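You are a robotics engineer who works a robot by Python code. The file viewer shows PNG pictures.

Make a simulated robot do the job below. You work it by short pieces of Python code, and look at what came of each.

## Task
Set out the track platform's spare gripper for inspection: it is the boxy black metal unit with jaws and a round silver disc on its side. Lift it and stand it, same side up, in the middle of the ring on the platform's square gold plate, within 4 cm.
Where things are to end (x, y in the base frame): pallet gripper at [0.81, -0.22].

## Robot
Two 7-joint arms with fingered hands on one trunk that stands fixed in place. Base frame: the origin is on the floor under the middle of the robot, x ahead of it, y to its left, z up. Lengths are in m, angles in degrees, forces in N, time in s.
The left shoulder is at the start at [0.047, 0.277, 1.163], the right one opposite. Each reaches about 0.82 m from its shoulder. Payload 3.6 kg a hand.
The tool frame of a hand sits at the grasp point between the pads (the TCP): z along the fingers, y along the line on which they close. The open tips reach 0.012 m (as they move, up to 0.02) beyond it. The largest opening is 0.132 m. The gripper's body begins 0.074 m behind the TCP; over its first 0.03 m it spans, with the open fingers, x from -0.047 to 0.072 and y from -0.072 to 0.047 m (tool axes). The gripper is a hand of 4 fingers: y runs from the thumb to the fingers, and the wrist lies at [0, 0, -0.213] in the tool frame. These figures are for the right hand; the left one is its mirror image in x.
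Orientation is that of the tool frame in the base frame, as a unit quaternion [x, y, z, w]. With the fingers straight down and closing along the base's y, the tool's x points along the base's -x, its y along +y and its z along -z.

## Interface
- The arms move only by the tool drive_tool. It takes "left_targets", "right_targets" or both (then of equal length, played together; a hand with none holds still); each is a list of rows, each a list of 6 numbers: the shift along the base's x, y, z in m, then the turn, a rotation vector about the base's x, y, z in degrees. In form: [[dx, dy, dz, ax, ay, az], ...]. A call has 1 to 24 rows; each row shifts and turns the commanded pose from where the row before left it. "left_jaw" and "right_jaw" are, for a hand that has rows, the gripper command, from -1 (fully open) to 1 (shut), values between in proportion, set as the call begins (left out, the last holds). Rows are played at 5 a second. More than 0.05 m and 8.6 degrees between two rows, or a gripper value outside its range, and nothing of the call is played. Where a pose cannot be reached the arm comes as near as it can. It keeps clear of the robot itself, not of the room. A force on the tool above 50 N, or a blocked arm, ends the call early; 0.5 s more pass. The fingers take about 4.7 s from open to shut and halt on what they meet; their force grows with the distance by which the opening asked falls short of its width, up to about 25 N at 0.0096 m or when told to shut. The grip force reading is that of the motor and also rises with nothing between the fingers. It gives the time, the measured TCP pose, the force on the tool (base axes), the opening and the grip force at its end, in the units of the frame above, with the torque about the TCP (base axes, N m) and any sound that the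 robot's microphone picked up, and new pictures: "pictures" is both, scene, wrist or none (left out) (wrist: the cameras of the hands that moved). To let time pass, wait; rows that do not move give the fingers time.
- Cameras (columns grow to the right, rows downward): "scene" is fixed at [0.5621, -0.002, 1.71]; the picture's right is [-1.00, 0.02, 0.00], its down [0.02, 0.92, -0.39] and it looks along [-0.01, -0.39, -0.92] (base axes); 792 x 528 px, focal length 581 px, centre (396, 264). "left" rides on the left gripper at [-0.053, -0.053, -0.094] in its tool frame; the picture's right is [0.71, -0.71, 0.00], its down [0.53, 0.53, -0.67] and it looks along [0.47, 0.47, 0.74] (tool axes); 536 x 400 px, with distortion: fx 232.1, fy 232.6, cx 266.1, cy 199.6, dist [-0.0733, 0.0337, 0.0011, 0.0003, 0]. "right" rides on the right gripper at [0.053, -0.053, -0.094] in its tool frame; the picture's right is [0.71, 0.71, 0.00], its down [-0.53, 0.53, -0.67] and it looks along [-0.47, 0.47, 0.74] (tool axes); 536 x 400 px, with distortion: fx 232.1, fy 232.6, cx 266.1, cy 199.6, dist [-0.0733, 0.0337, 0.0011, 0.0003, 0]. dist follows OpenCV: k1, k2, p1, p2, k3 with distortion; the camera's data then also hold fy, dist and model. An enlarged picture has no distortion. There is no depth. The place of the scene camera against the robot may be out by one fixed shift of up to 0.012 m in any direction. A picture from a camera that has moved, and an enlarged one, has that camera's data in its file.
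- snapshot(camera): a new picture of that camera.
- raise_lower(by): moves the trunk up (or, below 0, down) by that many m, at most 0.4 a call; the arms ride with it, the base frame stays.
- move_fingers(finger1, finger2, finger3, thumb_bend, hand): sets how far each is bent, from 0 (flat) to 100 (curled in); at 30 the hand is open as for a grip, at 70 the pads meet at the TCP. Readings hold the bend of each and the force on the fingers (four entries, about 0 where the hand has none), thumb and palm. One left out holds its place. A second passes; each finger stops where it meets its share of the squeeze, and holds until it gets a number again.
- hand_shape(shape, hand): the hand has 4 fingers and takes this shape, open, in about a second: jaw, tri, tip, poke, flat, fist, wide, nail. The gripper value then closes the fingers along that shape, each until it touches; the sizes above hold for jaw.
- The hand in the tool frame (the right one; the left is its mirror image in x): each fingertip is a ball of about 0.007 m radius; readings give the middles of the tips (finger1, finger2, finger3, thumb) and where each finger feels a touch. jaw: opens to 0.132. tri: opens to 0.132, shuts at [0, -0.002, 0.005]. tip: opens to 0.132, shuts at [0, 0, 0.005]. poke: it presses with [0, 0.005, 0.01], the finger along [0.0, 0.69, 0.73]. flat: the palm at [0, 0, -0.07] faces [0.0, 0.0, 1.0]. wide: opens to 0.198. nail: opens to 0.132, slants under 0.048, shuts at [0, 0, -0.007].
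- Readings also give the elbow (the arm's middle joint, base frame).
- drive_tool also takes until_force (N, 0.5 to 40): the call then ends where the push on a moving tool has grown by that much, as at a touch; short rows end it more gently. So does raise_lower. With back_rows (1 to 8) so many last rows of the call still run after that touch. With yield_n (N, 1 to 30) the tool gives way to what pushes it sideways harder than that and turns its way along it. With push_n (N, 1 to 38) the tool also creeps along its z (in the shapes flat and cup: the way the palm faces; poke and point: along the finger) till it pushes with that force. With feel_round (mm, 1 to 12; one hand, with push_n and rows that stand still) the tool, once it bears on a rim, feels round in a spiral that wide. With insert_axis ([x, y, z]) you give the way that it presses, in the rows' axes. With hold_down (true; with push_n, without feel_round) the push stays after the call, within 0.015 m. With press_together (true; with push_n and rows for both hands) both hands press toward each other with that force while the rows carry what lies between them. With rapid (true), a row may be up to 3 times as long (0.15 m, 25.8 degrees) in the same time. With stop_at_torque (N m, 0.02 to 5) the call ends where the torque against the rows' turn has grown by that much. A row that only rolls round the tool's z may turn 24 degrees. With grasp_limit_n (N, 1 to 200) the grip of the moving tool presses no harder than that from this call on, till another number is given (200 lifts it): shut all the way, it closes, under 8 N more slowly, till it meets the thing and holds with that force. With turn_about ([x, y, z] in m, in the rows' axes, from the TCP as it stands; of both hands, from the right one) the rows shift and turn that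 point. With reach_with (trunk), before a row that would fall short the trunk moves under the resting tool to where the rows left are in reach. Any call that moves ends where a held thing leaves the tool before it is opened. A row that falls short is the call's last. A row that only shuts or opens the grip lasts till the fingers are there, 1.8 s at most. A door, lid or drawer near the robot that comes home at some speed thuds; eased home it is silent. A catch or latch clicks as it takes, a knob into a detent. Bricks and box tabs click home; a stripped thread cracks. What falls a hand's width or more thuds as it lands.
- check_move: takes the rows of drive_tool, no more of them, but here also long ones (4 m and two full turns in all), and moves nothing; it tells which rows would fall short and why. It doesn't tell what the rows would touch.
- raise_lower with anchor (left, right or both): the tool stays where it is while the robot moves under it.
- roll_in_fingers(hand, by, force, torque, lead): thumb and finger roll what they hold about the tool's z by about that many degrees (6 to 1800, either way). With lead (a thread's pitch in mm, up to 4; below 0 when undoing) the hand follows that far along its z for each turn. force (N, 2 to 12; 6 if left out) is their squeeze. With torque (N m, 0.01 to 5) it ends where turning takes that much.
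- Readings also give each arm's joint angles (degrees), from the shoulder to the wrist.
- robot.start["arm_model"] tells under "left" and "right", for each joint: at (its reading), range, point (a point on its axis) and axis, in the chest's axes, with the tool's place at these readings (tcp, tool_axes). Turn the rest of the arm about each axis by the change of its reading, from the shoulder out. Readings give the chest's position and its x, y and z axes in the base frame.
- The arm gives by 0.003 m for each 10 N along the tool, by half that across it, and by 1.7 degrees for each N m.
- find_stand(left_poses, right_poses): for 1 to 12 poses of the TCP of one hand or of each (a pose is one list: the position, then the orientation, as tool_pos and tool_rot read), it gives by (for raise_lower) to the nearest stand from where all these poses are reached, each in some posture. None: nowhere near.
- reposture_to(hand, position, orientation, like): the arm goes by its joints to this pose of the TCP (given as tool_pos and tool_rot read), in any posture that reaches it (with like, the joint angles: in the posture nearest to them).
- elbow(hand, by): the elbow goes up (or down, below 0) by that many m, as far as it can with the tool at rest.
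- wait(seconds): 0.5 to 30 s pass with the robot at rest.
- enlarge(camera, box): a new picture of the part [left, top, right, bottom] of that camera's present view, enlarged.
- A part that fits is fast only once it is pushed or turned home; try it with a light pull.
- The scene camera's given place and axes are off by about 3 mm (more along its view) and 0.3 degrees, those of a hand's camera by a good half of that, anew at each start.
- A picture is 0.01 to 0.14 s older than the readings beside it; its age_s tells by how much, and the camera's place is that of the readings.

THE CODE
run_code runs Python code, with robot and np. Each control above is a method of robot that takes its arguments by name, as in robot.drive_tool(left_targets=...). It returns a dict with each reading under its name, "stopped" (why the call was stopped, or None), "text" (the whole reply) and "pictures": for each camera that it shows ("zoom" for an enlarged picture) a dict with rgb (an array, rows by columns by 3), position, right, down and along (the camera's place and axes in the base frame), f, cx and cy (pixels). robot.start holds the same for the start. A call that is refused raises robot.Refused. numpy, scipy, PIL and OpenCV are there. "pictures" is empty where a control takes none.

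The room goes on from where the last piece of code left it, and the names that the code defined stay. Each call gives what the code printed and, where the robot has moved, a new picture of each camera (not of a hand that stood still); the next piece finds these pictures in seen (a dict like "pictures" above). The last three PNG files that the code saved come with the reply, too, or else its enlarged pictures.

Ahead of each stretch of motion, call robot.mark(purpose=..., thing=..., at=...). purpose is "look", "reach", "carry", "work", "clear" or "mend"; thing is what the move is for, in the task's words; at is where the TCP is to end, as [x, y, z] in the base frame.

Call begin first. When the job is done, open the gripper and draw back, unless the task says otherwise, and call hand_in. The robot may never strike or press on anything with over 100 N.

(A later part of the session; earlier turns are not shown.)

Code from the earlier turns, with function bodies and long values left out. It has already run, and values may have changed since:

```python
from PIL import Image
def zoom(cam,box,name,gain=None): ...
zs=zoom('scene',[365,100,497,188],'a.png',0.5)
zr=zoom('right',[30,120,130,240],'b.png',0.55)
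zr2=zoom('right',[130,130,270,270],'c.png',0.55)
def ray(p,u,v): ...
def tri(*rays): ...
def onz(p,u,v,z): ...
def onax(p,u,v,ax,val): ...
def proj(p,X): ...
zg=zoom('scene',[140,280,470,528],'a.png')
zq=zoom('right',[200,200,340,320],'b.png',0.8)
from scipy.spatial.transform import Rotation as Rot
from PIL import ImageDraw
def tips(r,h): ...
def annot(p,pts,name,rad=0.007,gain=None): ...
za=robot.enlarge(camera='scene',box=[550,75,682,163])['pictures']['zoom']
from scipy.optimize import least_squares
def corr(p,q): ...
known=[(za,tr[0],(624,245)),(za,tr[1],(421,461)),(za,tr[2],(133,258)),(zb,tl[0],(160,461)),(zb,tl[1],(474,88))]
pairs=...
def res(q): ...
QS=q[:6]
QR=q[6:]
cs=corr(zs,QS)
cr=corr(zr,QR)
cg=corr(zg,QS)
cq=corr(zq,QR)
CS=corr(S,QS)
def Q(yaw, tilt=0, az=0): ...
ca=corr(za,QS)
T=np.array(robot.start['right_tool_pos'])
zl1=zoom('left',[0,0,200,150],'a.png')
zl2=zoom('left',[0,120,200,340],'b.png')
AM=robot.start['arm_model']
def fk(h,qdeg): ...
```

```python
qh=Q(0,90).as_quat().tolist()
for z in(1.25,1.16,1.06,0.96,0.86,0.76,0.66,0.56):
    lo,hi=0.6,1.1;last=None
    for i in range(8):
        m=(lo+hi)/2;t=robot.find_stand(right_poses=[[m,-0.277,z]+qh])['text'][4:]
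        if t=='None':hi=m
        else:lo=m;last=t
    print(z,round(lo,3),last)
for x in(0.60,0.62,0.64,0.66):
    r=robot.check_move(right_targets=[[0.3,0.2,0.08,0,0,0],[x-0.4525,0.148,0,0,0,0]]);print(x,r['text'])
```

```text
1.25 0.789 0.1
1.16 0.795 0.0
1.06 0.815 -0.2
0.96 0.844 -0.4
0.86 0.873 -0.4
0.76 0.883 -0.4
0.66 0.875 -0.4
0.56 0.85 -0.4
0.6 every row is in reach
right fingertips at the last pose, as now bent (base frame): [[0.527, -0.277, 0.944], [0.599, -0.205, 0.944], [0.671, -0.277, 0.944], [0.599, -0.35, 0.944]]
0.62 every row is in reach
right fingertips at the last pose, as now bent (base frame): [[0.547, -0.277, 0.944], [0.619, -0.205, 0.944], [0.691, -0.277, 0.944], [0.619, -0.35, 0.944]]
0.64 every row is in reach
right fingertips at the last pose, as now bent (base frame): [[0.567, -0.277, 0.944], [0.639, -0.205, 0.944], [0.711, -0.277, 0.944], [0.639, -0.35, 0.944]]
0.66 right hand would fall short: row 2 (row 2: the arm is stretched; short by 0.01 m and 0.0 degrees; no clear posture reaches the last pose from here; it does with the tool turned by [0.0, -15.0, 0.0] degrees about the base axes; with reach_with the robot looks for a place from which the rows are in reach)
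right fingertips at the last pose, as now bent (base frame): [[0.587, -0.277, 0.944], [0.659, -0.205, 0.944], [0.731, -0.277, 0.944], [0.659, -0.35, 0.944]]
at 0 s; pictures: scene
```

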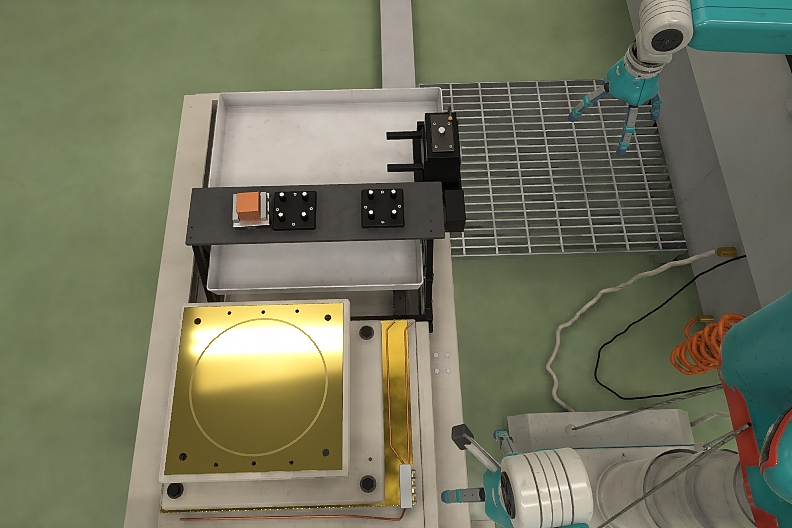

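```python
def chest_of(r): return np.array(r['chest position']),np.array(r['chest axes']).T
def ik(h,P,R,ch,q0,w=0.002):
    cp,cR=ch;lo,hi=np.array(AM[h]['range']).T
    def f(q):
        p,Rm,_=fk(h,q)
        return np.r_[(cR@p+cp-P)*100,Rot.from_matrix((cR@Rm)@R.as_matrix().T).as_rotvec()*20,(q-q0)*w]
    s=least_squares(f,np.clip(q0,lo+.1,hi-.1),bounds=(lo,hi))
    p,Rm,pts=fk(h,s.x)
    return s.x,np.linalg.norm(s.fun[:6]),(cR@pts.T).T+cp
ch0=chest_of(robot.start)
ch4=(np.array([0.092,0,0.752]),Rot.from_euler('y',15,degrees=True).as_matrix())
np.set_printoptions(precision=3,suppress=True,linewidth=160)
for z in(0.923,0.85,0.8,0.72):
    qq,e,pts=ik('left',np.array([0.4176,-0.0058,z]),Q(0),ch4,np.array(AM['left']['at']));print('L',z,qq.round(0),round(e,3),pts[3])
def G(tilt,roll=0,az=-90):
    return Q(az,tilt,az)*Rot.from_euler('z',roll,degrees=True)
print(G(33,0).as_matrix(),G(33,8).as_matrix())
q0=np.array(AM['right']['at'])
for n,P,R,ch in[('mid',[0.30,-0.65,0.86],Q(-45,16,-90),ch0),('pre',[0.44,-0.675,0.84],G(33),ch0),('pre4',[0.44,-0.675,0.84],G(33),ch4),('grasp',[0.44,-0.675,0.71],G(33),ch4),('lift',[0.44,-0.675,0.86],G(33),ch4),('over',[0.58,-0.5,0.87],G(33,0,-50),ch4),('over2',[0.72,-0.33,0.83],G(33,0,-15),ch4),('above',[0.795,-0.225,0.77],G(33,0,0),ch4),('place',[0.795,-0.225,0.73],G(33,0,0),ch4)]:
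    q0,e,pts=ik('right',np.array(P),R,ch,q0);print(n,q0.round(0),round(e,3),pts[3])
```

```text
L 0.923 [147.  31. -68.  66. -52. 115.  -9.] 0.002 [0.354 0.24  0.998]
L 0.85 [131.  29. -53.  82. -63. 115.   3.] 0.001 [0.406 0.251 0.929]
L 0.8 [122.  27. -49.  90. -70. 115.   8.] 0.001 [0.428 0.252 0.882]
L 0.72 [112.  26. -52. 100. -77. 111.  12.] 0.0 [0.444 0.262 0.826]
[[-0.     1.     0.   ]
 [ 0.839  0.    -0.545]
 [-0.545 -0.    -0.839]] [[ 0.139  0.99   0.   ]
 [ 0.831 -0.117 -0.545]
 [-0.539  0.076 -0.839]]
mid [-10.  67.  17. 102.  53. -99. -46.] 0.002 [ 0.013 -0.574  1.03 ]
pre [ 23.  52.  -1.  76.  18. -97.  -9.] 0.001 [ 0.155 -0.52   0.983]
pre4 [   8.  120.   24.   77.   82. -108.   -9.] 0.003 [ 0.173 -0.545  0.909]
grasp [   2.  103.   26.   94.   70. -106.    2.] 0.001 [ 0.159 -0.583  0.823]
lift [   2.  122.   32.   73.   82. -110.  -12.] 0.001 [ 0.179 -0.539  0.915]
over [-16. 140.  46.  74. 101. -89. -26.] 0.001 [ 0.235 -0.472  0.964]
over2 [-51. 147.  90.  72.  90. -74. -44.] 3.76 [ 0.317 -0.45   0.906]
above [-61. 147.  90.  80.  88. -49. -47.] 10.205 [ 0.327 -0.458  0.876]
place [-64. 147.  90.  82.  85. -47. -45.] 10.028 [ 0.33  -0.462  0.864]
at 0 s; pictures: none, as the robot has not moved
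```

```python
from scipy.spatial.transform import Slerp
from scipy.interpolate import PchipInterpolator
cmdP=np.array(robot.start['right_tool_pos']);cmdR=Rot.from_quat(robot.start['right_tool_rot'])
def plan(way,n,ease=True,P0=None,R0=None):
    Ps=np.array([cmdP if P0 is None else P0]+[np.array(w[0],float) for w in way]);Rs=Rot.concatenate([cmdR if R0 is None else R0]+[w[1] for w in way])
    d=np.maximum(np.linalg.norm(np.diff(Ps,axis=0),axis=1),1e-6)
    d=np.hypot(d,[(Rs[i+1]*Rs[i].inv()).magnitude()*0.15 for i in range(len(way))])
    s=np.r_[0,np.cumsum(d)];s/=s[-1]
    t=np.linspace(0,1,n+1)
    if ease:t=0.4*t+0.6*(3*t**2-2*t**3)
    t=np.clip(t,0,1)
    P=PchipInterpolator(s,Ps)(t) if len(way)>1 else Ps[0]+t[:,None]*(Ps[1]-Ps[0])
    R=Slerp(s,Rs)(t)
    rows=[np.r_[P[i+1]-P[i],(R[i+1]*R[i].inv()).as_rotvec(degrees=True)].tolist() for i in range(n)]
    return rows,P,R
def show(r):
    print('stopped',r['stopped'])
    for k in r:
        if k.startswith('right_') or k in('time','left_tool_pos','left_elbow','left_ft_force','chest position','trunk travel left (down, up)') or 'sound' in k: print(k,r[k])
def go(way,n,ease=True,**kw):
    global cmdP,cmdR,last
    rows,P,R=plan(way,n,ease)
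    last=robot.drive_tool(right_targets=rows,**kw)
    if last['stopped'] is None: cmdP,cmdR=P[-1],R[-1]
    else: cmdP,cmdR=np.array(last['right_tool_pos']),Rot.from_quat(last['right_tool_rot'])
    show(last);return last
RG=G(35,-8);print(RG.as_matrix())
Rmid=Slerp([0,1],Rot.concatenate([cmdR,RG]))(0.5)
Pmid=[0.30,-0.655,0.845]
rows,_,_=plan([(Pmid,Rmid)],9);c=robot.check_move(right_targets=rows);print(c['text'])
rows2,_,_=plan([(Pmid,Rmid),([0.44,-0.675,0.82],RG),([0.44,-0.675,0.71],RG)],20);print(robot.check_move(right_targets=rows2)['text'])
if c['text'].startswith('every'):
    robot.mark(purpose='reach',thing='spare gripper',at=[0.44,-0.675,0.71])
    go([(Pmid,Rmid)],9)
```

```text
[[-0.139  0.99   0.   ]
 [ 0.811  0.114 -0.574]
 [-0.568 -0.08  -0.819]]
every row is in reach
right fingertips at the last pose, as now bent (base frame): [[0.245, -0.613, 0.821], [0.346, -0.603, 0.83], [0.353, -0.699, 0.861], [0.252, -0.71, 0.853]]
every row is in reach
right fingertips at the last pose, as now bent (base frame): [[0.429, -0.619, 0.666], [0.51, -0.669, 0.701], [0.449, -0.736, 0.748], [0.367, -0.686, 0.713]]
stopped None
time 2.9
left_tool_pos [0.4176, -0.0059, 0.9227]
left_ft_force [-0.8, 0.6, -0.3]
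left_elbow [0.3571, 0.2777, 1.1214]
right_tool_pos [0.2988, -0.6537, 0.8459]
right_tool_rot [0.338, 0.927, -0.123, 0.106]
right_ft_force [-0.1, -0.3, -0.7]
right_wrist_torque [0.0, 0.02, 0.01]
right_width 0.1319
right_grasp_force 0.0
right_shape jaw
right_bend [30.0, 30.0, 30.0, 30.0]
right_finger forces [0.1, 0.0, 0.1, 0.0, 0.0, 0.0]
right_fingertips [[0.0724, -0.0004, 0.005], [0.0003, 0.0721, 0.0052], [-0.0713, 0.0, 0.0051], [-0.0002, -0.0725, 0.0056]]
right_joint angles [-18.9, 70.1, 17.3, 105.3, 54.1, -85.7, -46.4]
right_elbow [-0.0158, -0.5766, 1.0532]
trunk travel left (down, up) [-0.423, 0.253]
chest position [0.0066, -0.0007, 1.1449]
at 3 s; pictures: scene, right
```

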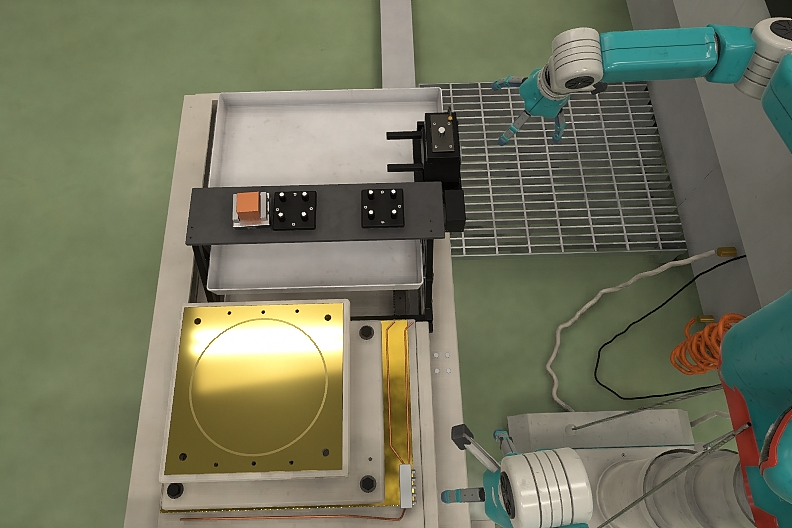

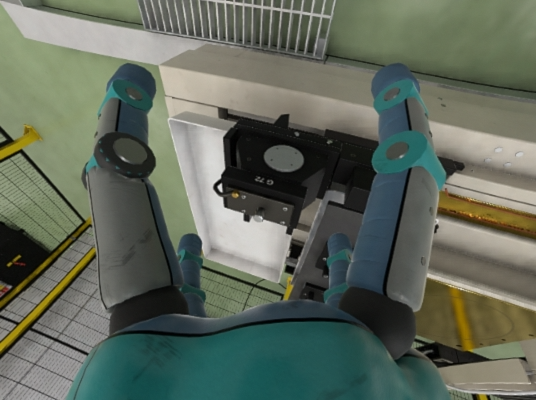

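```python
W1=seen['right']
zw=zoom('right',[195,110,365,240],'a.png',0.5)
Image.open('a.png').resize((1340,990),Image.LANCZOS).save('a.png')
zw2=zoom('right',[250,115,350,215],'b.png',0.45)
Image.open('b.png').resize((1340,990),Image.LANCZOS).save('b.png')
print({a:b for a,b in zw.items() if a!='rgb'})
```

```text
a.png (396, 536, 3) 693.8 225.0 273.5
b.png (396, 536, 3) 904.5 133.3 335.3
{'position': array([ 0.213, -0.633,  0.926]), 'right': array([-0.068,  0.948, -0.31 ]), 'down': array([0.66 , 0.276, 0.699]), 'along': array([ 0.748, -0.158, -0.645]), 'f': 693.8, 'cx': 225.0, 'cy': 273.5, 'age_s': 0.089}
at 3 s; pictures: a.png, b.png
```

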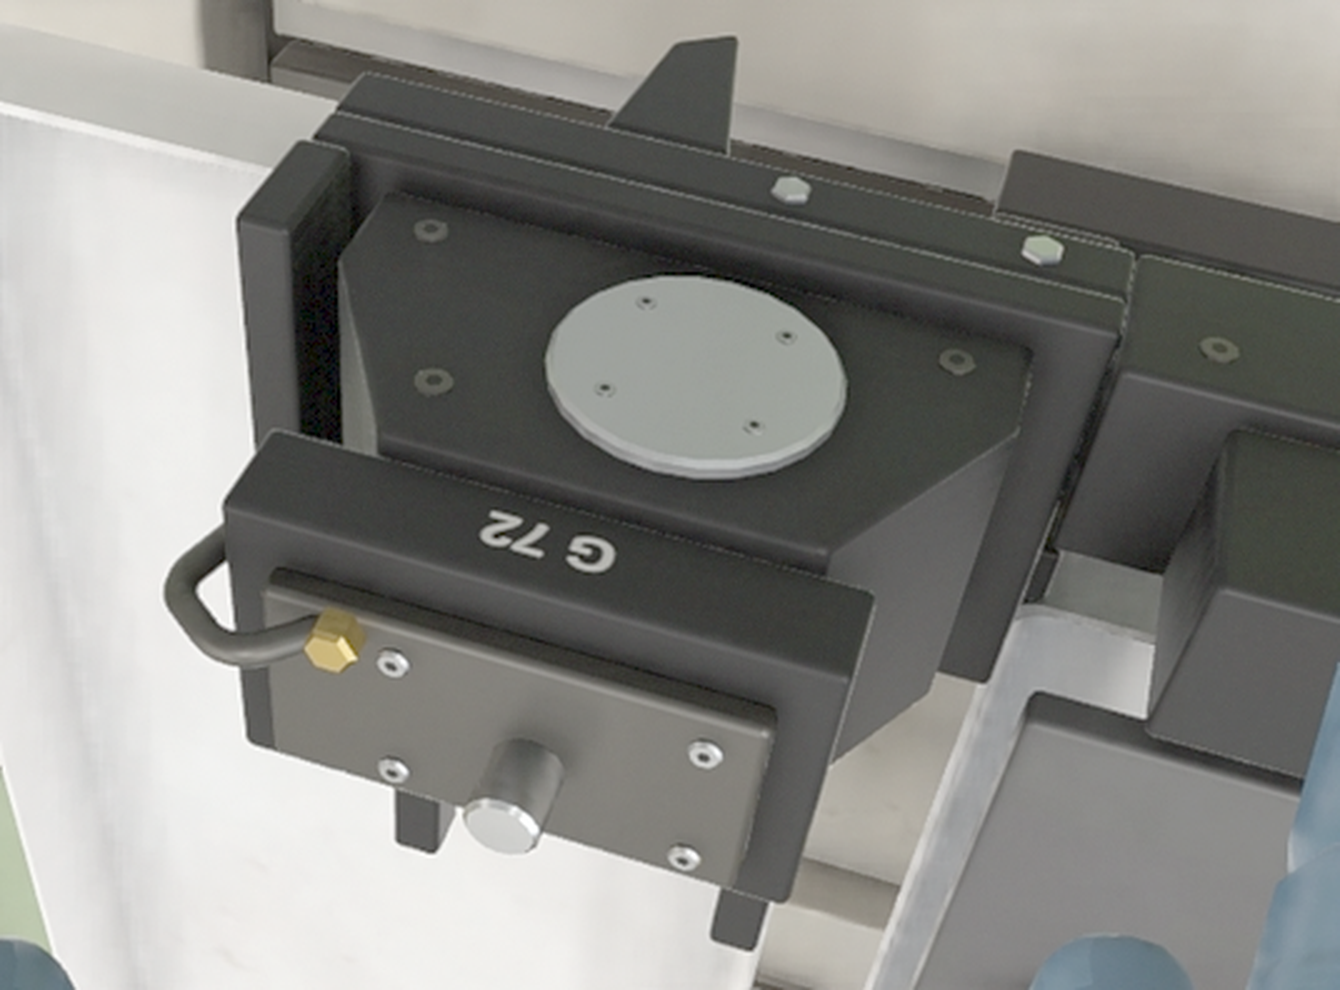

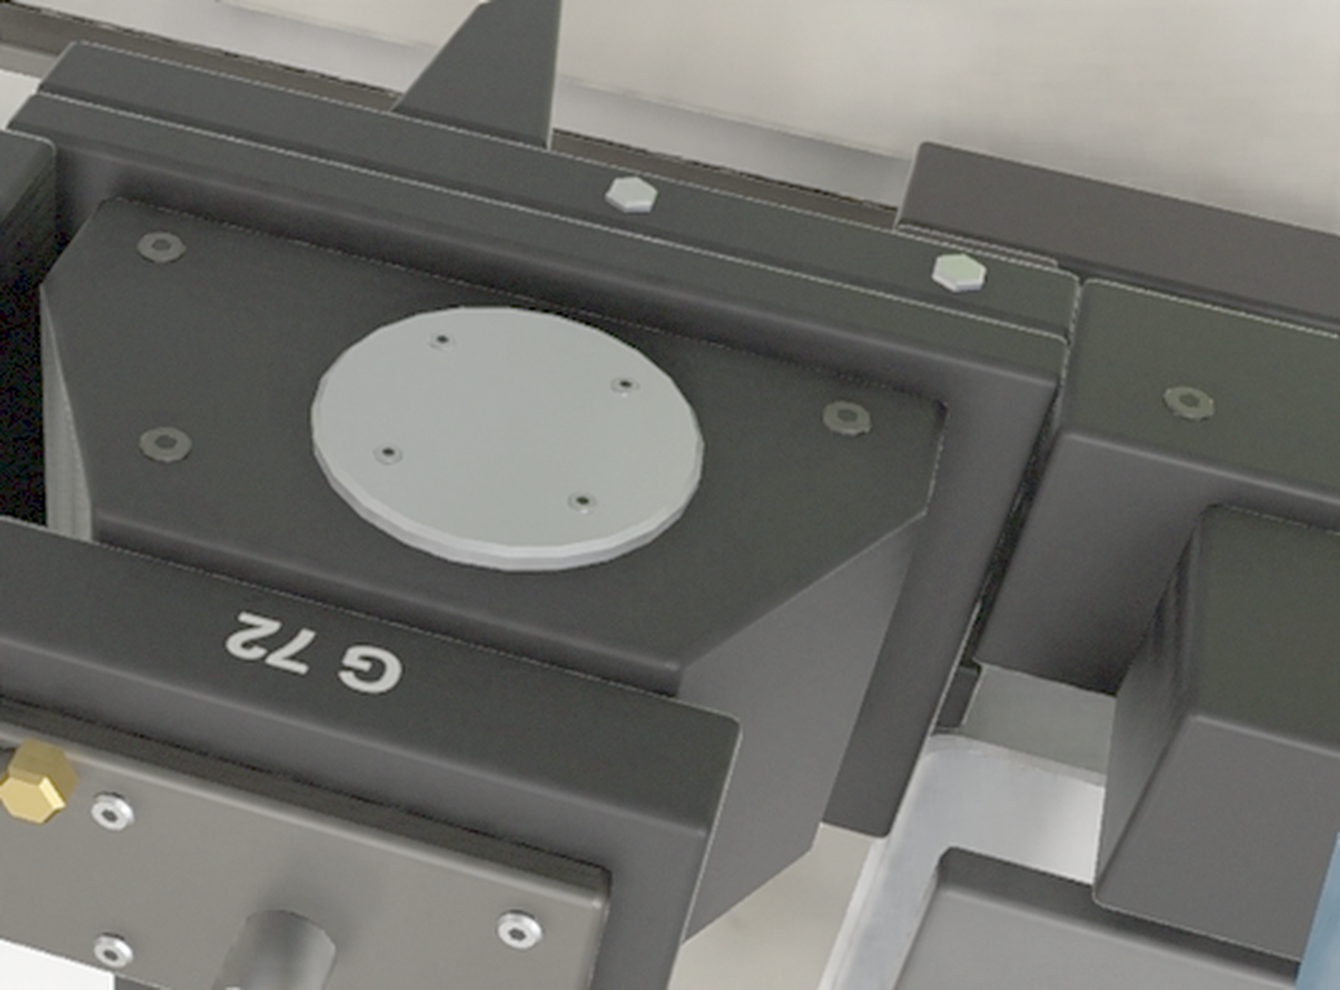

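```python
def w(u,v): return ray(cw,u/2.5-0.3,v/2.5-0.3)
# joint fit with the hand camera's error fixed in the camera frame
def corrh(p,q):
    M=np.array([p['right'],p['down'],p['along']]).T
    return corr(p,np.r_[M@q[:3],M@q[3:]])
pw=[((511,109),(331,650),(236,294)),((503.5,141),(393,663),(265,304)),((417.5,143),(393,771),(244,337)),((460,179),(501,826),(297,375)),((514,279),(705,754),None),((426.5,281),(684,857),None),((559,123),(239,218),(237,86))]
def res(q):
    r=[]
    for p,X,uv in known:
        o,d=ray(corr(p,q[:6]),*uv);r+=list(np.cross(X-o,d)/0.001)
    def rr(rays):
        A=np.zeros((3,3));b=np.zeros(3)
        for o,d in rays:
            M=np.eye(3)-np.outer(d,d);A+=M;b+=M@o
        X=np.linalg.solve(A,b);return [c for o,d in rays for c in np.cross(X-o,d)/0.0005]
    for a,ua,b,ub in pairs[4:]: r+=rr([ray(corr(a,q[:6]),*ua),ray(corrh(b,q[6:]),*ub)])
    for a,b,c in pw:
        r+=rr([ray(corr(zs,q[:6]),*a),ray(corrh(zw,q[6:]),b[0]/2.5-.3,b[1]/2.5-.3)]+([ray(corrh(zr,q[6:]),*c)] if c else []))
    return r+list(q[:3]/0.008)+list(q[3:6]/0.004)+list(q[6:9]/0.0015)+list(q[9:]/0.003)
s=least_squares(res,np.zeros(12),x_scale=0.01);q=s.x;print(q.round(4)*1000,s.cost)
QS=q[:6];QH=q[6:]
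np.set_printoptions(precision=4)
cs=corr(zs,QS);cw=corrh(zw,QH);cg=corr(zg,QS);cq=corrh(zq,QH)
c2=corr(robot.enlarge(camera='scene',box=[400,150,490,260])['pictures']['zoom'],QS)
for a,b,c in pw:print(tri(ray(cs,*a),w(*b)))
for n,p,a,b in[('top -x+y',cs,(569,342),(852,680)),('top +x+y',cs,(371,349),(790,903)),('top -x-y',cs,(547,73),(224,502)),('top +x-y',cs,(359,77),(247,742)),('blk low -x+y',cs,(566,376),(874,592)),
 ('knee -x+y',c2,(463,150),(1019,432)),('foot -x+y',c2,(461,178),(1032,350)),('box top -x-y',c2,(486,191),(1212,589)),('box top +x-y',c2,(394,193),(1147,735)),('shelf -x-y',c2,(380,152),(1027,722)),
 ('jaw+ tip',cs,(134,404),(753,951)),('jaw+ tip',cs,(134,385),(711,940)),('jaw- tip',cs,(129,191),(396,845))]:
    print(n,tri(ray(p,*a),w(*b)))
def wx(u,v,x): o,d=w(u,v);return (o+d*(x-o[0])/d[0]).round(4)
for x in(0.405,0.41):
    print(x)
    for n,uv in[('foot-',(385,192)),('knee-',(340,262)),('sh-',(380,440)),('sh+',(830,552)),('knee+',(1019,432)),('foot+',(1032,350))]:print(n,wx(*uv,x))
    print('disc',[wx(*uv,x-0.004) for uv in[(697,362),(547,355),(846,385),(690,275),(700,465)]])
print('plate',tri(ray(cg,444.5,80),ray(cq,64,294)),onz(cg,297,224,0.634))
```

```text
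[-7.1 10.9  1.9  1.6 -0.7 -3.8  0.3 -0.2 -2.6  1.8  2.   0.4] 7.53927258975295
(array([ 0.4271, -0.7161,  0.7481]), [0.0003, 0.0003])
(array([ 0.43  , -0.7062,  0.7444]), [0.0, 0.0])
(array([ 0.4589, -0.7062,  0.7446]), [0.0001, 0.0001])
(array([ 0.447 , -0.6813,  0.7581]), [0.0001, 0.0001])
(array([ 0.4299, -0.6512,  0.7443]), [0.0, 0.0])
(array([ 0.4588, -0.6512,  0.7443]), [0.0, 0.0])
(array([ 0.4005, -0.7647,  0.6751]), [0.0, 0.0])
top -x+y (array([ 0.4123, -0.6317,  0.736 ]), [0.0, 0.0])
top +x+y (array([ 0.4774, -0.6316,  0.734 ]), [0.0005, 0.0005])
top -x-y (array([ 0.4123, -0.7401,  0.7359]), [0.0001, 0.0001])
top +x-y (array([ 0.4766, -0.7408,  0.7353]), [0.0, 0.0])
blk low -x+y (array([ 0.4114, -0.632 ,  0.7158]), [0.0004, 0.0004])
knee -x+y (array([ 0.4083, -0.6158,  0.6697]), [0.0004, 0.0004])
foot -x+y (array([ 0.4071, -0.6165,  0.6456]), [0.0001, 0.0001])
box top -x-y (array([ 0.4051, -0.579 ,  0.6999]), [0.0011, 0.0011])
box top +x-y (array([ 0.443 , -0.5784,  0.6998]), [0.0002, 0.0002])
shelf -x-y (array([ 0.4479, -0.5986,  0.6998]), [0.0005, 0.0005])
jaw+ tip (array([ 0.5559, -0.6371,  0.6938]), [0.0012, 0.0012])
jaw+ tip (array([ 0.5561, -0.6464,  0.6933]), [0.0, 0.0])
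jaw- tip (array([ 0.5562, -0.7261,  0.6939]), [0.0001, 0.0001])
0.405
foot- [ 0.405  -0.7457  0.6494]
knee- [ 0.405  -0.7446  0.6746]
sh- [ 0.405  -0.7186  0.7189]
sh+ [ 0.405  -0.6408  0.7166]
knee+ [ 0.405  -0.6157  0.6736]
foot+ [ 0.405  -0.6168  0.6488]
disc [array([ 0.401 , -0.6732,  0.6822]), array([ 0.401 , -0.6984,  0.6908]), array([ 0.401 , -0.647 ,  0.6781]), array([ 0.401 , -0.6812,  0.6575]), array([ 0.401 , -0.6655,  0.7087])]
0.41
foot- [ 0.41   -0.7486  0.6422]
knee- [ 0.41   -0.7475  0.668 ]
sh- [ 0.41   -0.7208  0.7135]
sh+ [ 0.41   -0.6411  0.7111]
knee+ [ 0.41   -0.6153  0.6671]
foot+ [ 0.41   -0.6164  0.6416]
disc [array([ 0.406 , -0.6743,  0.6758]), array([ 0.406 , -0.7001,  0.6846]), array([ 0.406 , -0.6474,  0.6715]), array([ 0.406 , -0.6825,  0.6504]), array([ 0.406 , -0.6664,  0.7029])]
plate (array([ 0.6788, -0.339 ,  0.6342]), [0.0, 0.0]) [ 0.8045 -0.2115  0.634 ]
at 3 s; pictures: 293_zoom.png
```

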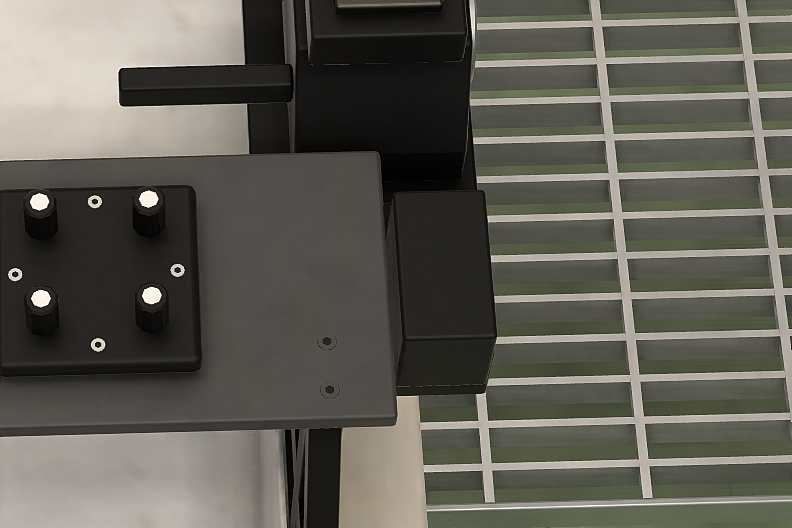

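```python
cr2=corrh(zr2,QH)
print('block top corner',tri(ray(cr2,205,190),w(1125,375)),'low',tri(ray(cr2,220,156),w(1140,257)),'screw',tri(ray(cr2,233,192),w(1219,350)),'bolt',tri(ray(cr2,194,145),w(1043,248)))
print('ledge corner',wx(1120,332,0.399),wx(1125,375,0.399),wx(1228,432,0.405))
def finger(b):
    a=np.radians([35-0.875*(b-30),20-1.125*(b-30),11.6-1.36*(b-30)]);L=[0.040,0.0295,0.023]
    p=[np.array([0.0354,-0.078])]
    for ai,l in zip(a,L):p.append(p[-1]+l*np.array([np.sin(ai),np.cos(ai)]))
    out=[]
    for i,(r0,r1) in enumerate([(0.011,0.011),(0.011,0.0095),(0.0095,0.0075)]):
        for t in np.linspace(0,1,8):out.append((*(p[i]*(1-t)+p[i+1]*t),r0*(1-t)+r1*t))
    return np.array(out)
boxes={'foot':([.4075,-.747,.645],[.4815,-.616,.67]),'blk':([.412,-.741,.715],[.477,-.6315,.736]),'plate':([.422,-.73,.736],[.467,-.639,.744]),'pin':([.44,-.688,.744],[.454,-.674,.758]),
'jaw+':([.48,-.647,.677],[.556,-.637,.694]),'jaw-':([.48,-.727,.677],[.556,-.717,.694]),'cable':([.423,-.749,.72],[.431,-.712,.757]),'disc':([.4035,-.70,.652],[.408,-.647,.706]),
'shelf':([.448,-.5986,.69],[.95,-.475,.70]),'box':([.405,-.579,.655],[.443,-.51,.70]),'block':([.398,-.597,.62],[.46,-.50,.657]),'ledge':([.398,-.765,.62],[.49,-.60,.645]),'stop':([.40,-.765,.645],[.49,-.754,.675]),'pallet':([.525,-.58,.70],[.61,-.49,.745])}
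for i in range(9):
    f=(i+.0)/9;boxes['taper%d'%i]=([.4075,-.747+.027*f,.67+.045*f],[.4815,-.616-.025*f,.675+.045*f])
dirs={'f1':(1,0),'f2':(0,1),'f3':(-1,0),'th':(0,-1)}
def clear(P,R,bends):
    for (n,d),b in zip(dirs.items(),bends):
        F=finger(b);X=R.apply(np.c_[F[:,0]*d[0],F[:,0]*d[1],F[:,1]])+P
        ds={k:round(float((np.linalg.norm(np.maximum(0,np.maximum(np.array(lo)-X,X-np.array(hi))),axis=1)-F[:,2]).min())*1000,1) for k,(lo,hi) in boxes.items()}
        print(n,X[-1].round(3),sorted(ds.items(),key=lambda a:a[1])[:6])
    print('cam',(R.apply([.053,-.053,-.094])+P).round(3))
for P,R,b in[([0.439,-0.677,0.705],G(30,-8),[22,30,20,30]),([0.440,-0.677,0.706],G(30,-9),[23,30,20,30]),([0.440,-0.677,0.706],G(30,-9),[26,45,26,47])]:
    print(P,b);clear(np.array(P),R,b)
```

```text
block top corner (array([ 0.4074, -0.599 ,  0.6459]), [0.0, 0.0]) low (array([ 0.3986, -0.6013,  0.6199]), [0.0001, 0.0001]) screw (array([ 0.3998, -0.5842,  0.642 ]), [0.0003, 0.0003]) bolt (array([ 0.3988, -0.6195,  0.6243]), [0.0002, 0.0002])
ledge corner [ 0.399  -0.6026  0.6454] [ 0.399  -0.6004  0.658 ] [ 0.405  -0.58    0.6587]
[0.439, -0.677, 0.705] [22, 30, 20, 30]
f1 [ 0.427 -0.603  0.664] [('block', 1.8), ('foot', 5.2), ('taper0', 5.5), ('shelf', 8.5), ('taper1', 8.5), ('box', 10.7)]
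f2 [ 0.511 -0.671  0.696] [('blk', 7.4), ('plate', 10.4), ('jaw+', 13.2), ('taper8', 13.5), ('taper7', 15.7), ('taper6', 17.8)]
f3 [ 0.451 -0.751  0.751] [('plate', 9.4), ('cable', 10.7), ('blk', 10.8), ('pin', 14.2), ('taper8', 38.0), ('taper7', 40.8)]
th [ 0.367 -0.688  0.706] [('blk', 20.4), ('plate', 22.9), ('disc', 27.2), ('taper8', 27.4), ('taper7', 29.6), ('taper6', 31.3)]
cam [ 0.379 -0.591  0.764]
[0.44, -0.677, 0.706] [23, 30, 20, 30]
f1 [ 0.427 -0.605  0.665] [('foot', 3.3), ('taper0', 3.7), ('block', 3.9), ('taper1', 6.8), ('shelf', 8.9), ('taper2', 10.0)]
f2 [ 0.512 -0.67   0.696] [('blk', 8.4), ('plate', 11.5), ('jaw+', 12.5), ('taper8', 14.5), ('taper7', 16.7), ('taper6', 18.7)]
f3 [ 0.454 -0.751  0.752] [('plate', 10.1), ('blk', 11.5), ('cable', 13.2), ('pin', 15.0), ('taper8', 38.7), ('taper7', 41.5)]
th [ 0.368 -0.689  0.707] [('blk', 20.5), ('plate', 22.9), ('disc', 26.6), ('taper8', 27.1), ('taper7', 29.1), ('taper6', 30.7)]
cam [ 0.379 -0.592  0.765]
[0.44, -0.677, 0.706] [26, 45, 26, 47]
f1 [ 0.428 -0.61   0.665] [('foot', -1.8), ('taper0', -1.1), ('taper1', 2.4), ('taper2', 5.8), ('block', 8.0), ('shelf', 8.9)]
f2 [ 0.488 -0.676  0.692] [('taper4', -1.2), ('taper5', -1.0), ('taper3', -0.8), ('taper6', -0.6), ('taper7', -0.2), ('taper8', -0.2)]
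f3 [ 0.452 -0.746  0.743] [('blk', 1.3), ('plate', 1.8), ('cable', 10.9), ('pin', 12.4), ('taper8', 28.9), ('taper7', 31.3)]
th [ 0.396 -0.689  0.699] [('disc', 0.5), ('taper5', 4.5), ('taper6', 4.5), ('taper7', 5.1), ('taper4', 5.3), ('taper8', 5.7)]
cam [ 0.379 -0.592  0.765]
at 3 s; pictures: none, as the robot has not moved
```

```python
boxes['block']=([.398,-.6005,.62],[.46,-.50,.658])
def mind(P,R,bends):
    best=(1,'')
    for (n,d),b in zip(dirs.items(),bends):
        F=finger(b);X=R.apply(np.c_[F[:,0]*d[0],F[:,0]*d[1],F[:,1]])+P
        for k,(lo,hi) in boxes.items():
            best=min(best,(round(float((np.linalg.norm(np.maximum(0,np.maximum(np.array(lo)-X,X-np.array(hi))),axis=1)-F[:,2]).min()),4),n+'/'+k))
    return best
RG=G(28,0,-84);PG=np.array([0.439,-0.674,0.705]);B=[24,30,20,30]
clear(PG,RG,B);clear(PG,RG,[27,44,27,48])
way=[([0.415,-0.671,0.818],RG),(PG+[0,0,0.085],RG),(PG+[0,0,0.055],RG)]
rows,P,R=plan(way,11);ms=[mind(P[i],R[i],B) for i in range(len(P))];print(ms)
print(np.round(rows,3))
c=robot.check_move(right_targets=rows+[[0,0,-0.055,0,0,0],[0,0,0.15,0,0,0]]);print(c['text'])
if c['text'].startswith('every') and min(ms)[0]>0.01:
    robot.mark(purpose='reach',thing='spare gripper',at=PG.tolist())
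    r=robot.move_fingers(finger1=24,finger3=20,hand='right')
    go(way,11)
```

```text
f1 [ 0.431 -0.602  0.666] [('block', 0.5), ('foot', 6.5), ('taper0', 6.7), ('shelf', 6.9), ('box', 9.3), ('taper1', 9.9)]
f2 [ 0.512 -0.669  0.701] [('blk', 8.4), ('plate', 10.9), ('jaw+', 14.4), ('taper8', 14.9), ('taper7', 17.3), ('taper6', 19.2)]
f3 [ 0.447 -0.75   0.749] [('cable', 5.6), ('plate', 7.4), ('blk', 8.4), ('pin', 13.8), ('taper8', 35.7), ('taper7', 38.4)]
th [ 0.367 -0.684  0.701] [('blk', 21.2), ('plate', 24.4), ('disc', 26.6), ('taper8', 27.1), ('taper7', 29.1), ('taper6', 30.7)]
cam [ 0.377 -0.589  0.763]
f1 [ 0.432 -0.607  0.666] [('foot', 1.4), ('taper0', 1.9), ('block', 2.8), ('taper1', 5.3), ('shelf', 6.7), ('taper2', 8.7)]
f2 [ 0.489 -0.674  0.695] [('taper7', 0.2), ('taper8', 0.2), ('taper4', 0.3), ('taper5', 0.3), ('taper6', 0.3), ('blk', 0.4)]
f3 [ 0.446 -0.744  0.739] [('blk', -3.6), ('plate', -2.3), ('cable', 3.6), ('pin', 10.7), ('taper8', 24.1), ('taper7', 26.4)]
th [ 0.396 -0.684  0.695] [('disc', -0.5), ('taper4', 3.5), ('taper5', 3.5), ('taper6', 4.4), ('taper3', 4.5), ('taper7', 5.4)]
cam [ 0.377 -0.589  0.763]
[(0.1089, 'f2/blk'), (0.1024, 'f2/blk'), (0.0929, 'f2/plate'), (0.0829, 'f2/plate'), (0.076, 'f2/plate'), (0.0668, 'f2/pin'), (0.0593, 'f2/pin'), (0.051, 'f1/blk'), (0.0381, 'f1/blk'), (0.0252, 'f1/blk'), (0.022, 'f1/blk'), (0.0194, 'f1/shelf')]
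[[ 0.009 -0.001 -0.    -0.444 -0.953 -2.938]
 [ 0.012 -0.002 -0.001 -0.658 -1.414 -4.359]
 [ 0.015 -0.002 -0.002 -0.825 -1.773 -5.464]
 [ 0.017 -0.002 -0.003 -0.944 -2.029 -6.253]
 [ 0.018 -0.003 -0.005 -1.016 -2.182 -6.727]
 [ 0.019 -0.003 -0.006 -1.04  -2.233 -6.885]
 [ 0.018 -0.002 -0.007 -1.016 -2.182 -6.727]
 [ 0.019 -0.002 -0.012 -0.338 -0.725 -2.236]
 [ 0.011 -0.001 -0.019  0.     0.     0.   ]
 [ 0.     0.    -0.017  0.     0.     0.   ]
 [ 0.     0.    -0.013  0.     0.     0.   ]]
every row is in reach
right fingertips at the last pose, as now bent (base frame): [[0.432, -0.613, 0.818], [0.51, -0.668, 0.852], [0.445, -0.739, 0.886], [0.366, -0.684, 0.852]]
stopped None
time 6.5
left_tool_pos [0.4178, -0.0058, 0.9226]
left_ft_force [0.4, -0.2, 0.2]
left_elbow [0.3571, 0.2777, 1.1214]
right_tool_pos [0.4395, -0.6724, 0.762]
right_tool_rot [0.649, 0.722, -0.161, 0.179]
right_ft_force [-0.1, -0.1, -0.2]
right_wrist_torque [0.04, -0.03, 0.05]
right_width 0.0928
right_grasp_force 0.0
right_shape fingers
right_bend [24.0, 30.0, 20.0, 25.0]
right_finger forces [0.1, 0.0, 0.0, 0.0, 0.0, 0.1]
right_fingertips [[0.0781, 0.0, 0.003], [0.0003, 0.0721, 0.0052], [-0.0826, 0.0003, 0.0005], [-0.0002, -0.0725, 0.0056]]
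right_joint angles [20.4, 52.6, -8.3, 68.7, 26.0, -83.1, -10.1]
right_elbow [0.1441, -0.5193, 0.9754]
trunk travel left (down, up) [-0.423, 0.253]
chest position [0.0068, -0.0007, 1.1449]
at 6 s; pictures: scene, right
```

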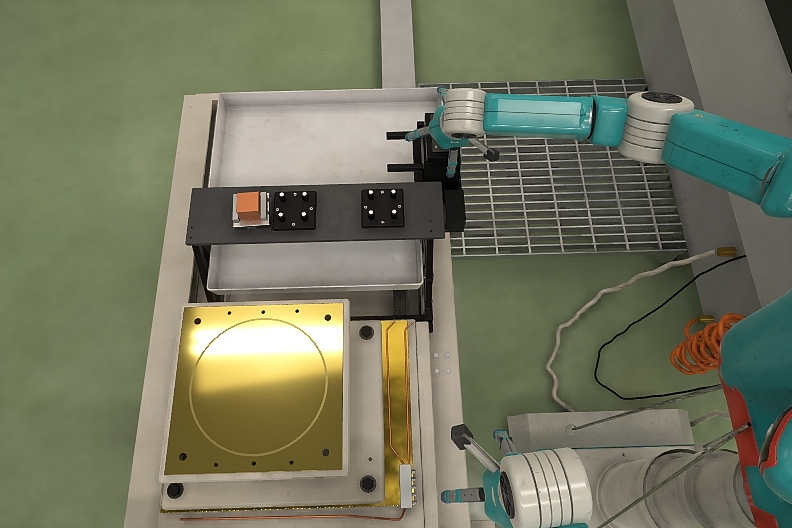

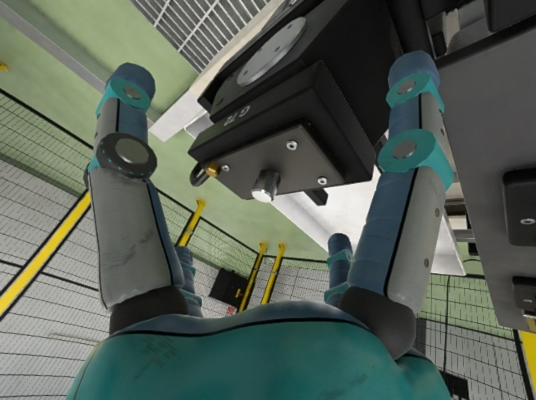

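```python
W2=corrh(seen['right'],QH)
zz=corrh(robot.enlarge(camera='right',box=[170,0,500,240])['pictures']['zoom'],QH)
def wire(p,names,name,sc=2.5,gain=0.5,pts=()):
    im=Image.fromarray((255*(p['rgb']/255.)**gain).astype(np.uint8));im=im.resize((int(im.width*sc),int(im.height*sc)),Image.LANCZOS);d=ImageDraw.Draw(im)
    for k in names:
        lo,hi=boxes[k]
        for i in range(8):
            a=np.array([(lo,hi)[(i>>j)&1][j] for j in range(3)])
            if (a-p['position'])@p['along']<0.01:continue
            u,v=(proj(p,a)+.3)*sc;d.ellipse([u-3,v-3,u+3,v+3],outline=(255,0,0))
    for a in pts:
        u,v=(proj(p,a)+.3)*sc;d.ellipse([u-4,v-4,u+4,v+4],outline=(255,255,0))
    im.save(name)
wire(zz,['blk','foot','shelf','block','box'],'a.png',pts=tips(last,'right'))
z4=corr(robot.enlarge(camera='scene',box=[375,100,525,210])['pictures']['zoom'],QS)
wire(z4,['foot'],'b.png',sc=1.5,gain=0.55,pts=tips(last,'right'))
print(tips(last,'right'),seen['right']['position'],cmdP+cmdR.apply([.053,-.053,-.094]))
```

```text
[[ 0.4323 -0.6051  0.7229]
 [ 0.5114 -0.6669  0.7573]
 [ 0.4476 -0.7452  0.8002]
 [ 0.3677 -0.6829  0.7572]] [ 0.3773 -0.5862  0.8195] [ 0.3768 -0.5891  0.8181]
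at 6 s; pictures: a.png, b.png
```

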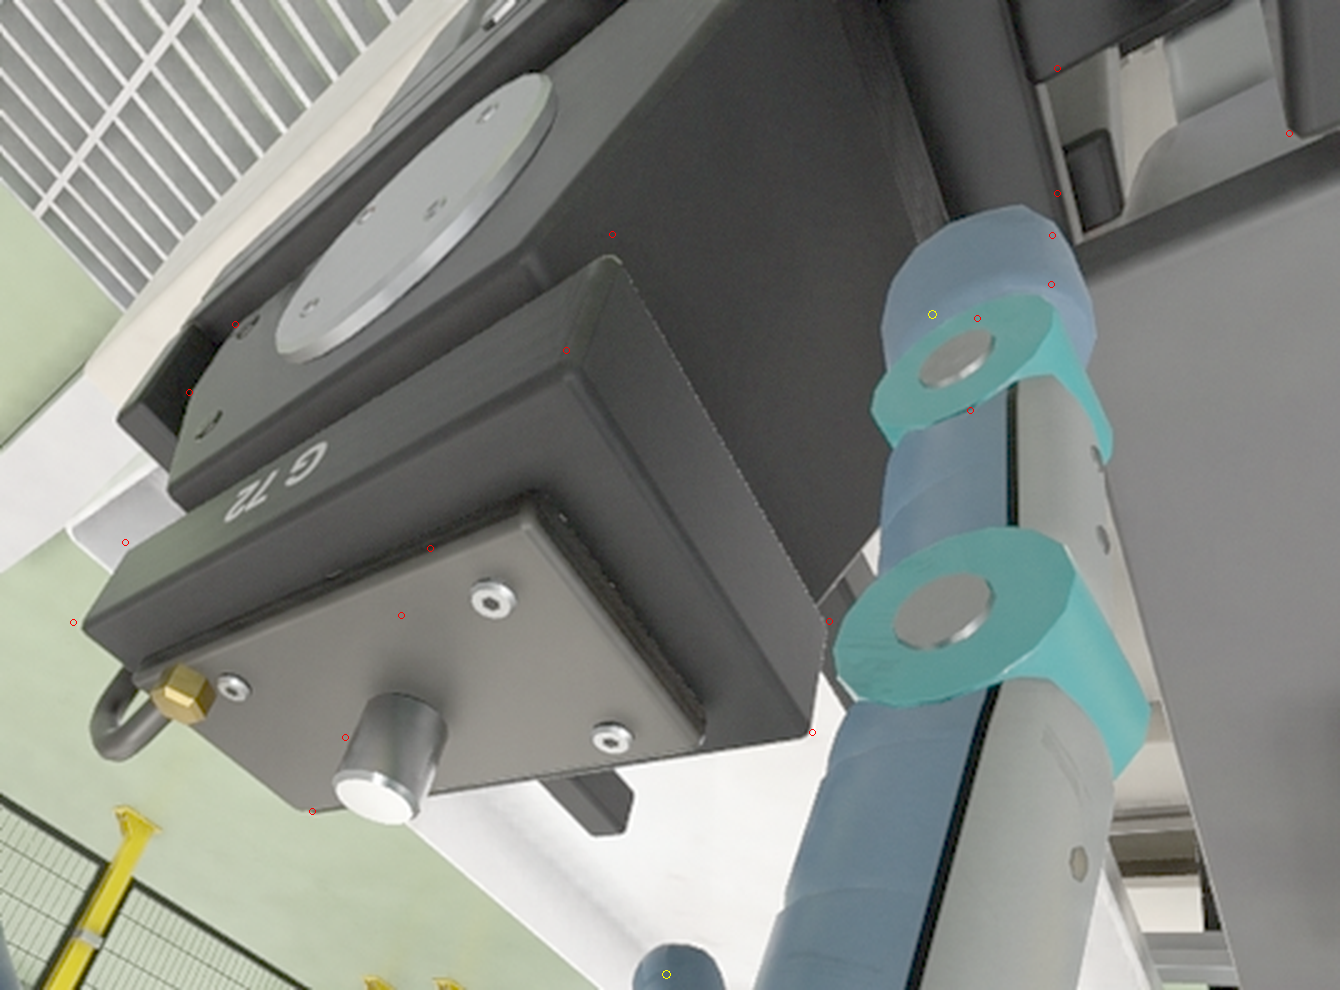

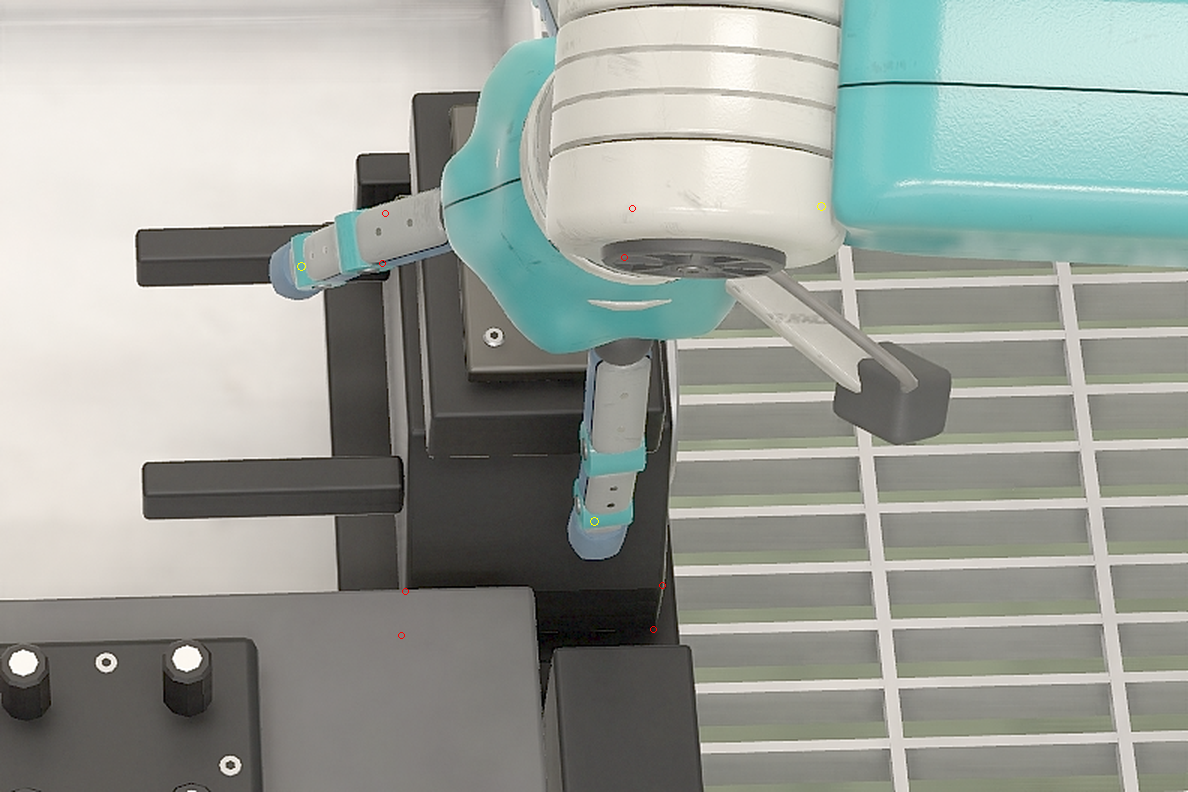

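```python
r=go([(PG+[0,-0.0005,0],RG)],10,ease=False,until_force=4)
print(tips(r,'right'))
```

```text
stopped None
time 9.0
left_tool_pos [0.4178, -0.0059, 0.9226]
left_ft_force [0.5, -0.4, -0.1]
left_elbow [0.3571, 0.2777, 1.1214]
right_tool_pos [0.4408, -0.6733, 0.7066]
right_tool_rot [0.649, 0.722, -0.16, 0.178]
right_ft_force [0.4, 0.4, -0.7]
right_wrist_torque [0.05, 0.0, 0.0]
right_width 0.0928
right_grasp_force 0.0
right_shape fingers
right_bend [24.0, 30.0, 20.0, 25.0]
right_finger forces [0.1, 0.1, 0.1, 0.1, 0.0, 0.0]
right_fingertips [[0.0781, 0.0, 0.003], [0.0003, 0.0721, 0.0052], [-0.0826, 0.0003, 0.0005], [-0.0002, -0.0725, 0.0056]]
right_joint angles [21.9, 48.1, -10.8, 58.7, 23.0, -74.4, -10.3]
right_elbow [0.1549, -0.501, 0.9607]
trunk travel left (down, up) [-0.423, 0.253]
chest position [0.0069, -0.0007, 1.1449]
[[ 0.4336 -0.6059  0.6676]
 [ 0.5127 -0.6678  0.7019]
 [ 0.4489 -0.7462  0.7446]
 [ 0.369  -0.6838  0.7017]]
at 9 s; pictures: scene, right
```

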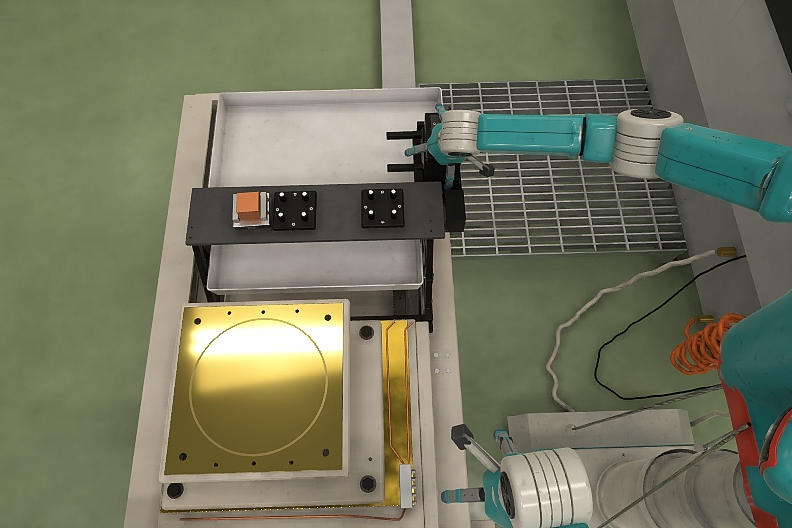

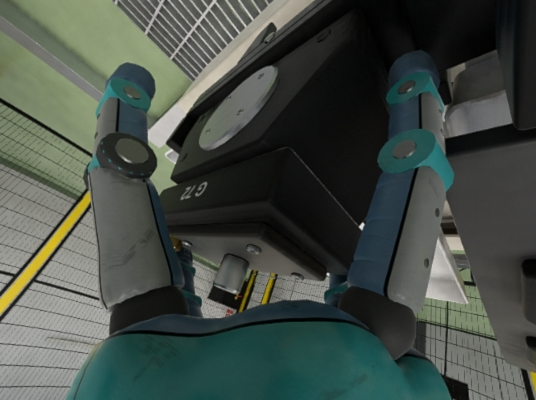

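```python
r=robot.move_fingers(finger2=70,thumb_bend=70,hand='right');show(r);print(tips(r,'right'))
print(r['text'])
```

```text
stopped None
time 10.3
left_tool_pos [0.4172, -0.0057, 0.9229]
left_ft_force [0.0, 0.6, -0.6]
left_elbow [0.3573, 0.2757, 1.1229]
right_tool_pos [0.4378, -0.6744, 0.7065]
right_tool_rot [0.649, 0.721, -0.164, 0.176]
right_ft_force [-5.1, 0.7, 3.8]
right_mean force [-2.04, 0.42, 0.92]
right_wrist_torque [-0.03, 0.15, -0.1]
right_width 0.0723
right_grasp_force 13.1
right_shape fingers
right_bend [24.0, 42.0, 20.0, 64.0]
right_finger forces [0.1, 10.6, 0.0, 0.0, 15.8, 0.1]
right_fingertips [[0.0781, 0.0, 0.003], [-0.0003, 0.052, 0.011], [-0.0826, 0.0003, 0.0005], [0.0001, -0.0352, 0.0132]]
right_touch [None, [0.0002, 0.0478, 0.0111], None, [0.0008, -0.0326, 0.013]]
right_joint angles [21.8, 48.2, -10.8, 58.8, 23.0, -74.8, -10.3]
right_elbow [0.1587, -0.5006, 0.9598]
trunk travel left (down, up) [-0.423, 0.253]
chest position [0.0061, -0.0005, 1.145]
[[ 0.4305 -0.6071  0.6674]
 [ 0.49   -0.6744  0.6965]
 [ 0.4459 -0.7472  0.7446]
 [ 0.4033 -0.6841  0.6951]]
time: 10.3
left_tool_pos: [0.4172, -0.0057, 0.9229]
left_tool_rot: [0.0, 1.0, 0.001, -0.001]
left_ft_force: [0.0, 0.6, -0.6]
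left_mean force: [0.05, -0.27, -0.11]
left_wrist_torque: [0.0, -0.01, 0.03]
left_width: 0.1319
left_grasp_force: 0.0
left_shape: jaw
left_bend: [30.0, 30.0, 30.0, 30.0]
left_finger forces: [0.0, 0.0, 0.1, 0.1, 0.1, 0.0]
left_fingertips: [[-0.0731, -0.0008, 0.0057], [0.0006, 0.0726, 0.0047], [0.0739, 0.0, 0.005], [0.0002, -0.0732, 0.0048]]
left_joint angles: [82.8, 20.5, -68.7, 89.5, -97.5, 93.4, -6.3]
left_elbow: [0.3573, 0.2757, 1.1229]
right_tool_pos: [0.4378, -0.6744, 0.7065]
right_tool_rot: [0.649, 0.721, -0.164, 0.176]
right_ft_force: [-5.1, 0.7, 3.8]
right_mean force: [-2.04, 0.42, 0.92]
right_wrist_torque: [-0.03, 0.15, -0.1]
right_width: 0.0723
right_grasp_force: 13.1
right_shape: fingers
right_bend: [24.0, 42.0, 20.0, 64.0]
right_finger forces: [0.1, 10.6, 0.0, 0.0, 15.8, 0.1]
right_fingertips: [[0.0781, 0.0, 0.003], [-0.0003, 0.052, 0.011], [-0.0826, 0.0003, 0.0005], [0.0001, -0.0352, 0.0132]]
right_touch: [-, [0.0002, 0.0478, 0.0111], -, [0.0008, -0.0326, 0.013]]
right_joint angles: [21.8, 48.2, -10.8, 58.8, 23.0, -74.8, -10.3]
right_elbow: [0.1587, -0.5006, 0.9598]
trunk travel left (down, up): [-0.423, 0.253]
chest position: [0.0061, -0.0005, 1.145]
chest axes: [[0.9996, 0.0, -0.0296], [0.0, 1.0, -0.0002], [0.0296, 0.0002, 0.9996]]
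at 10 s; pictures: scene, right
```

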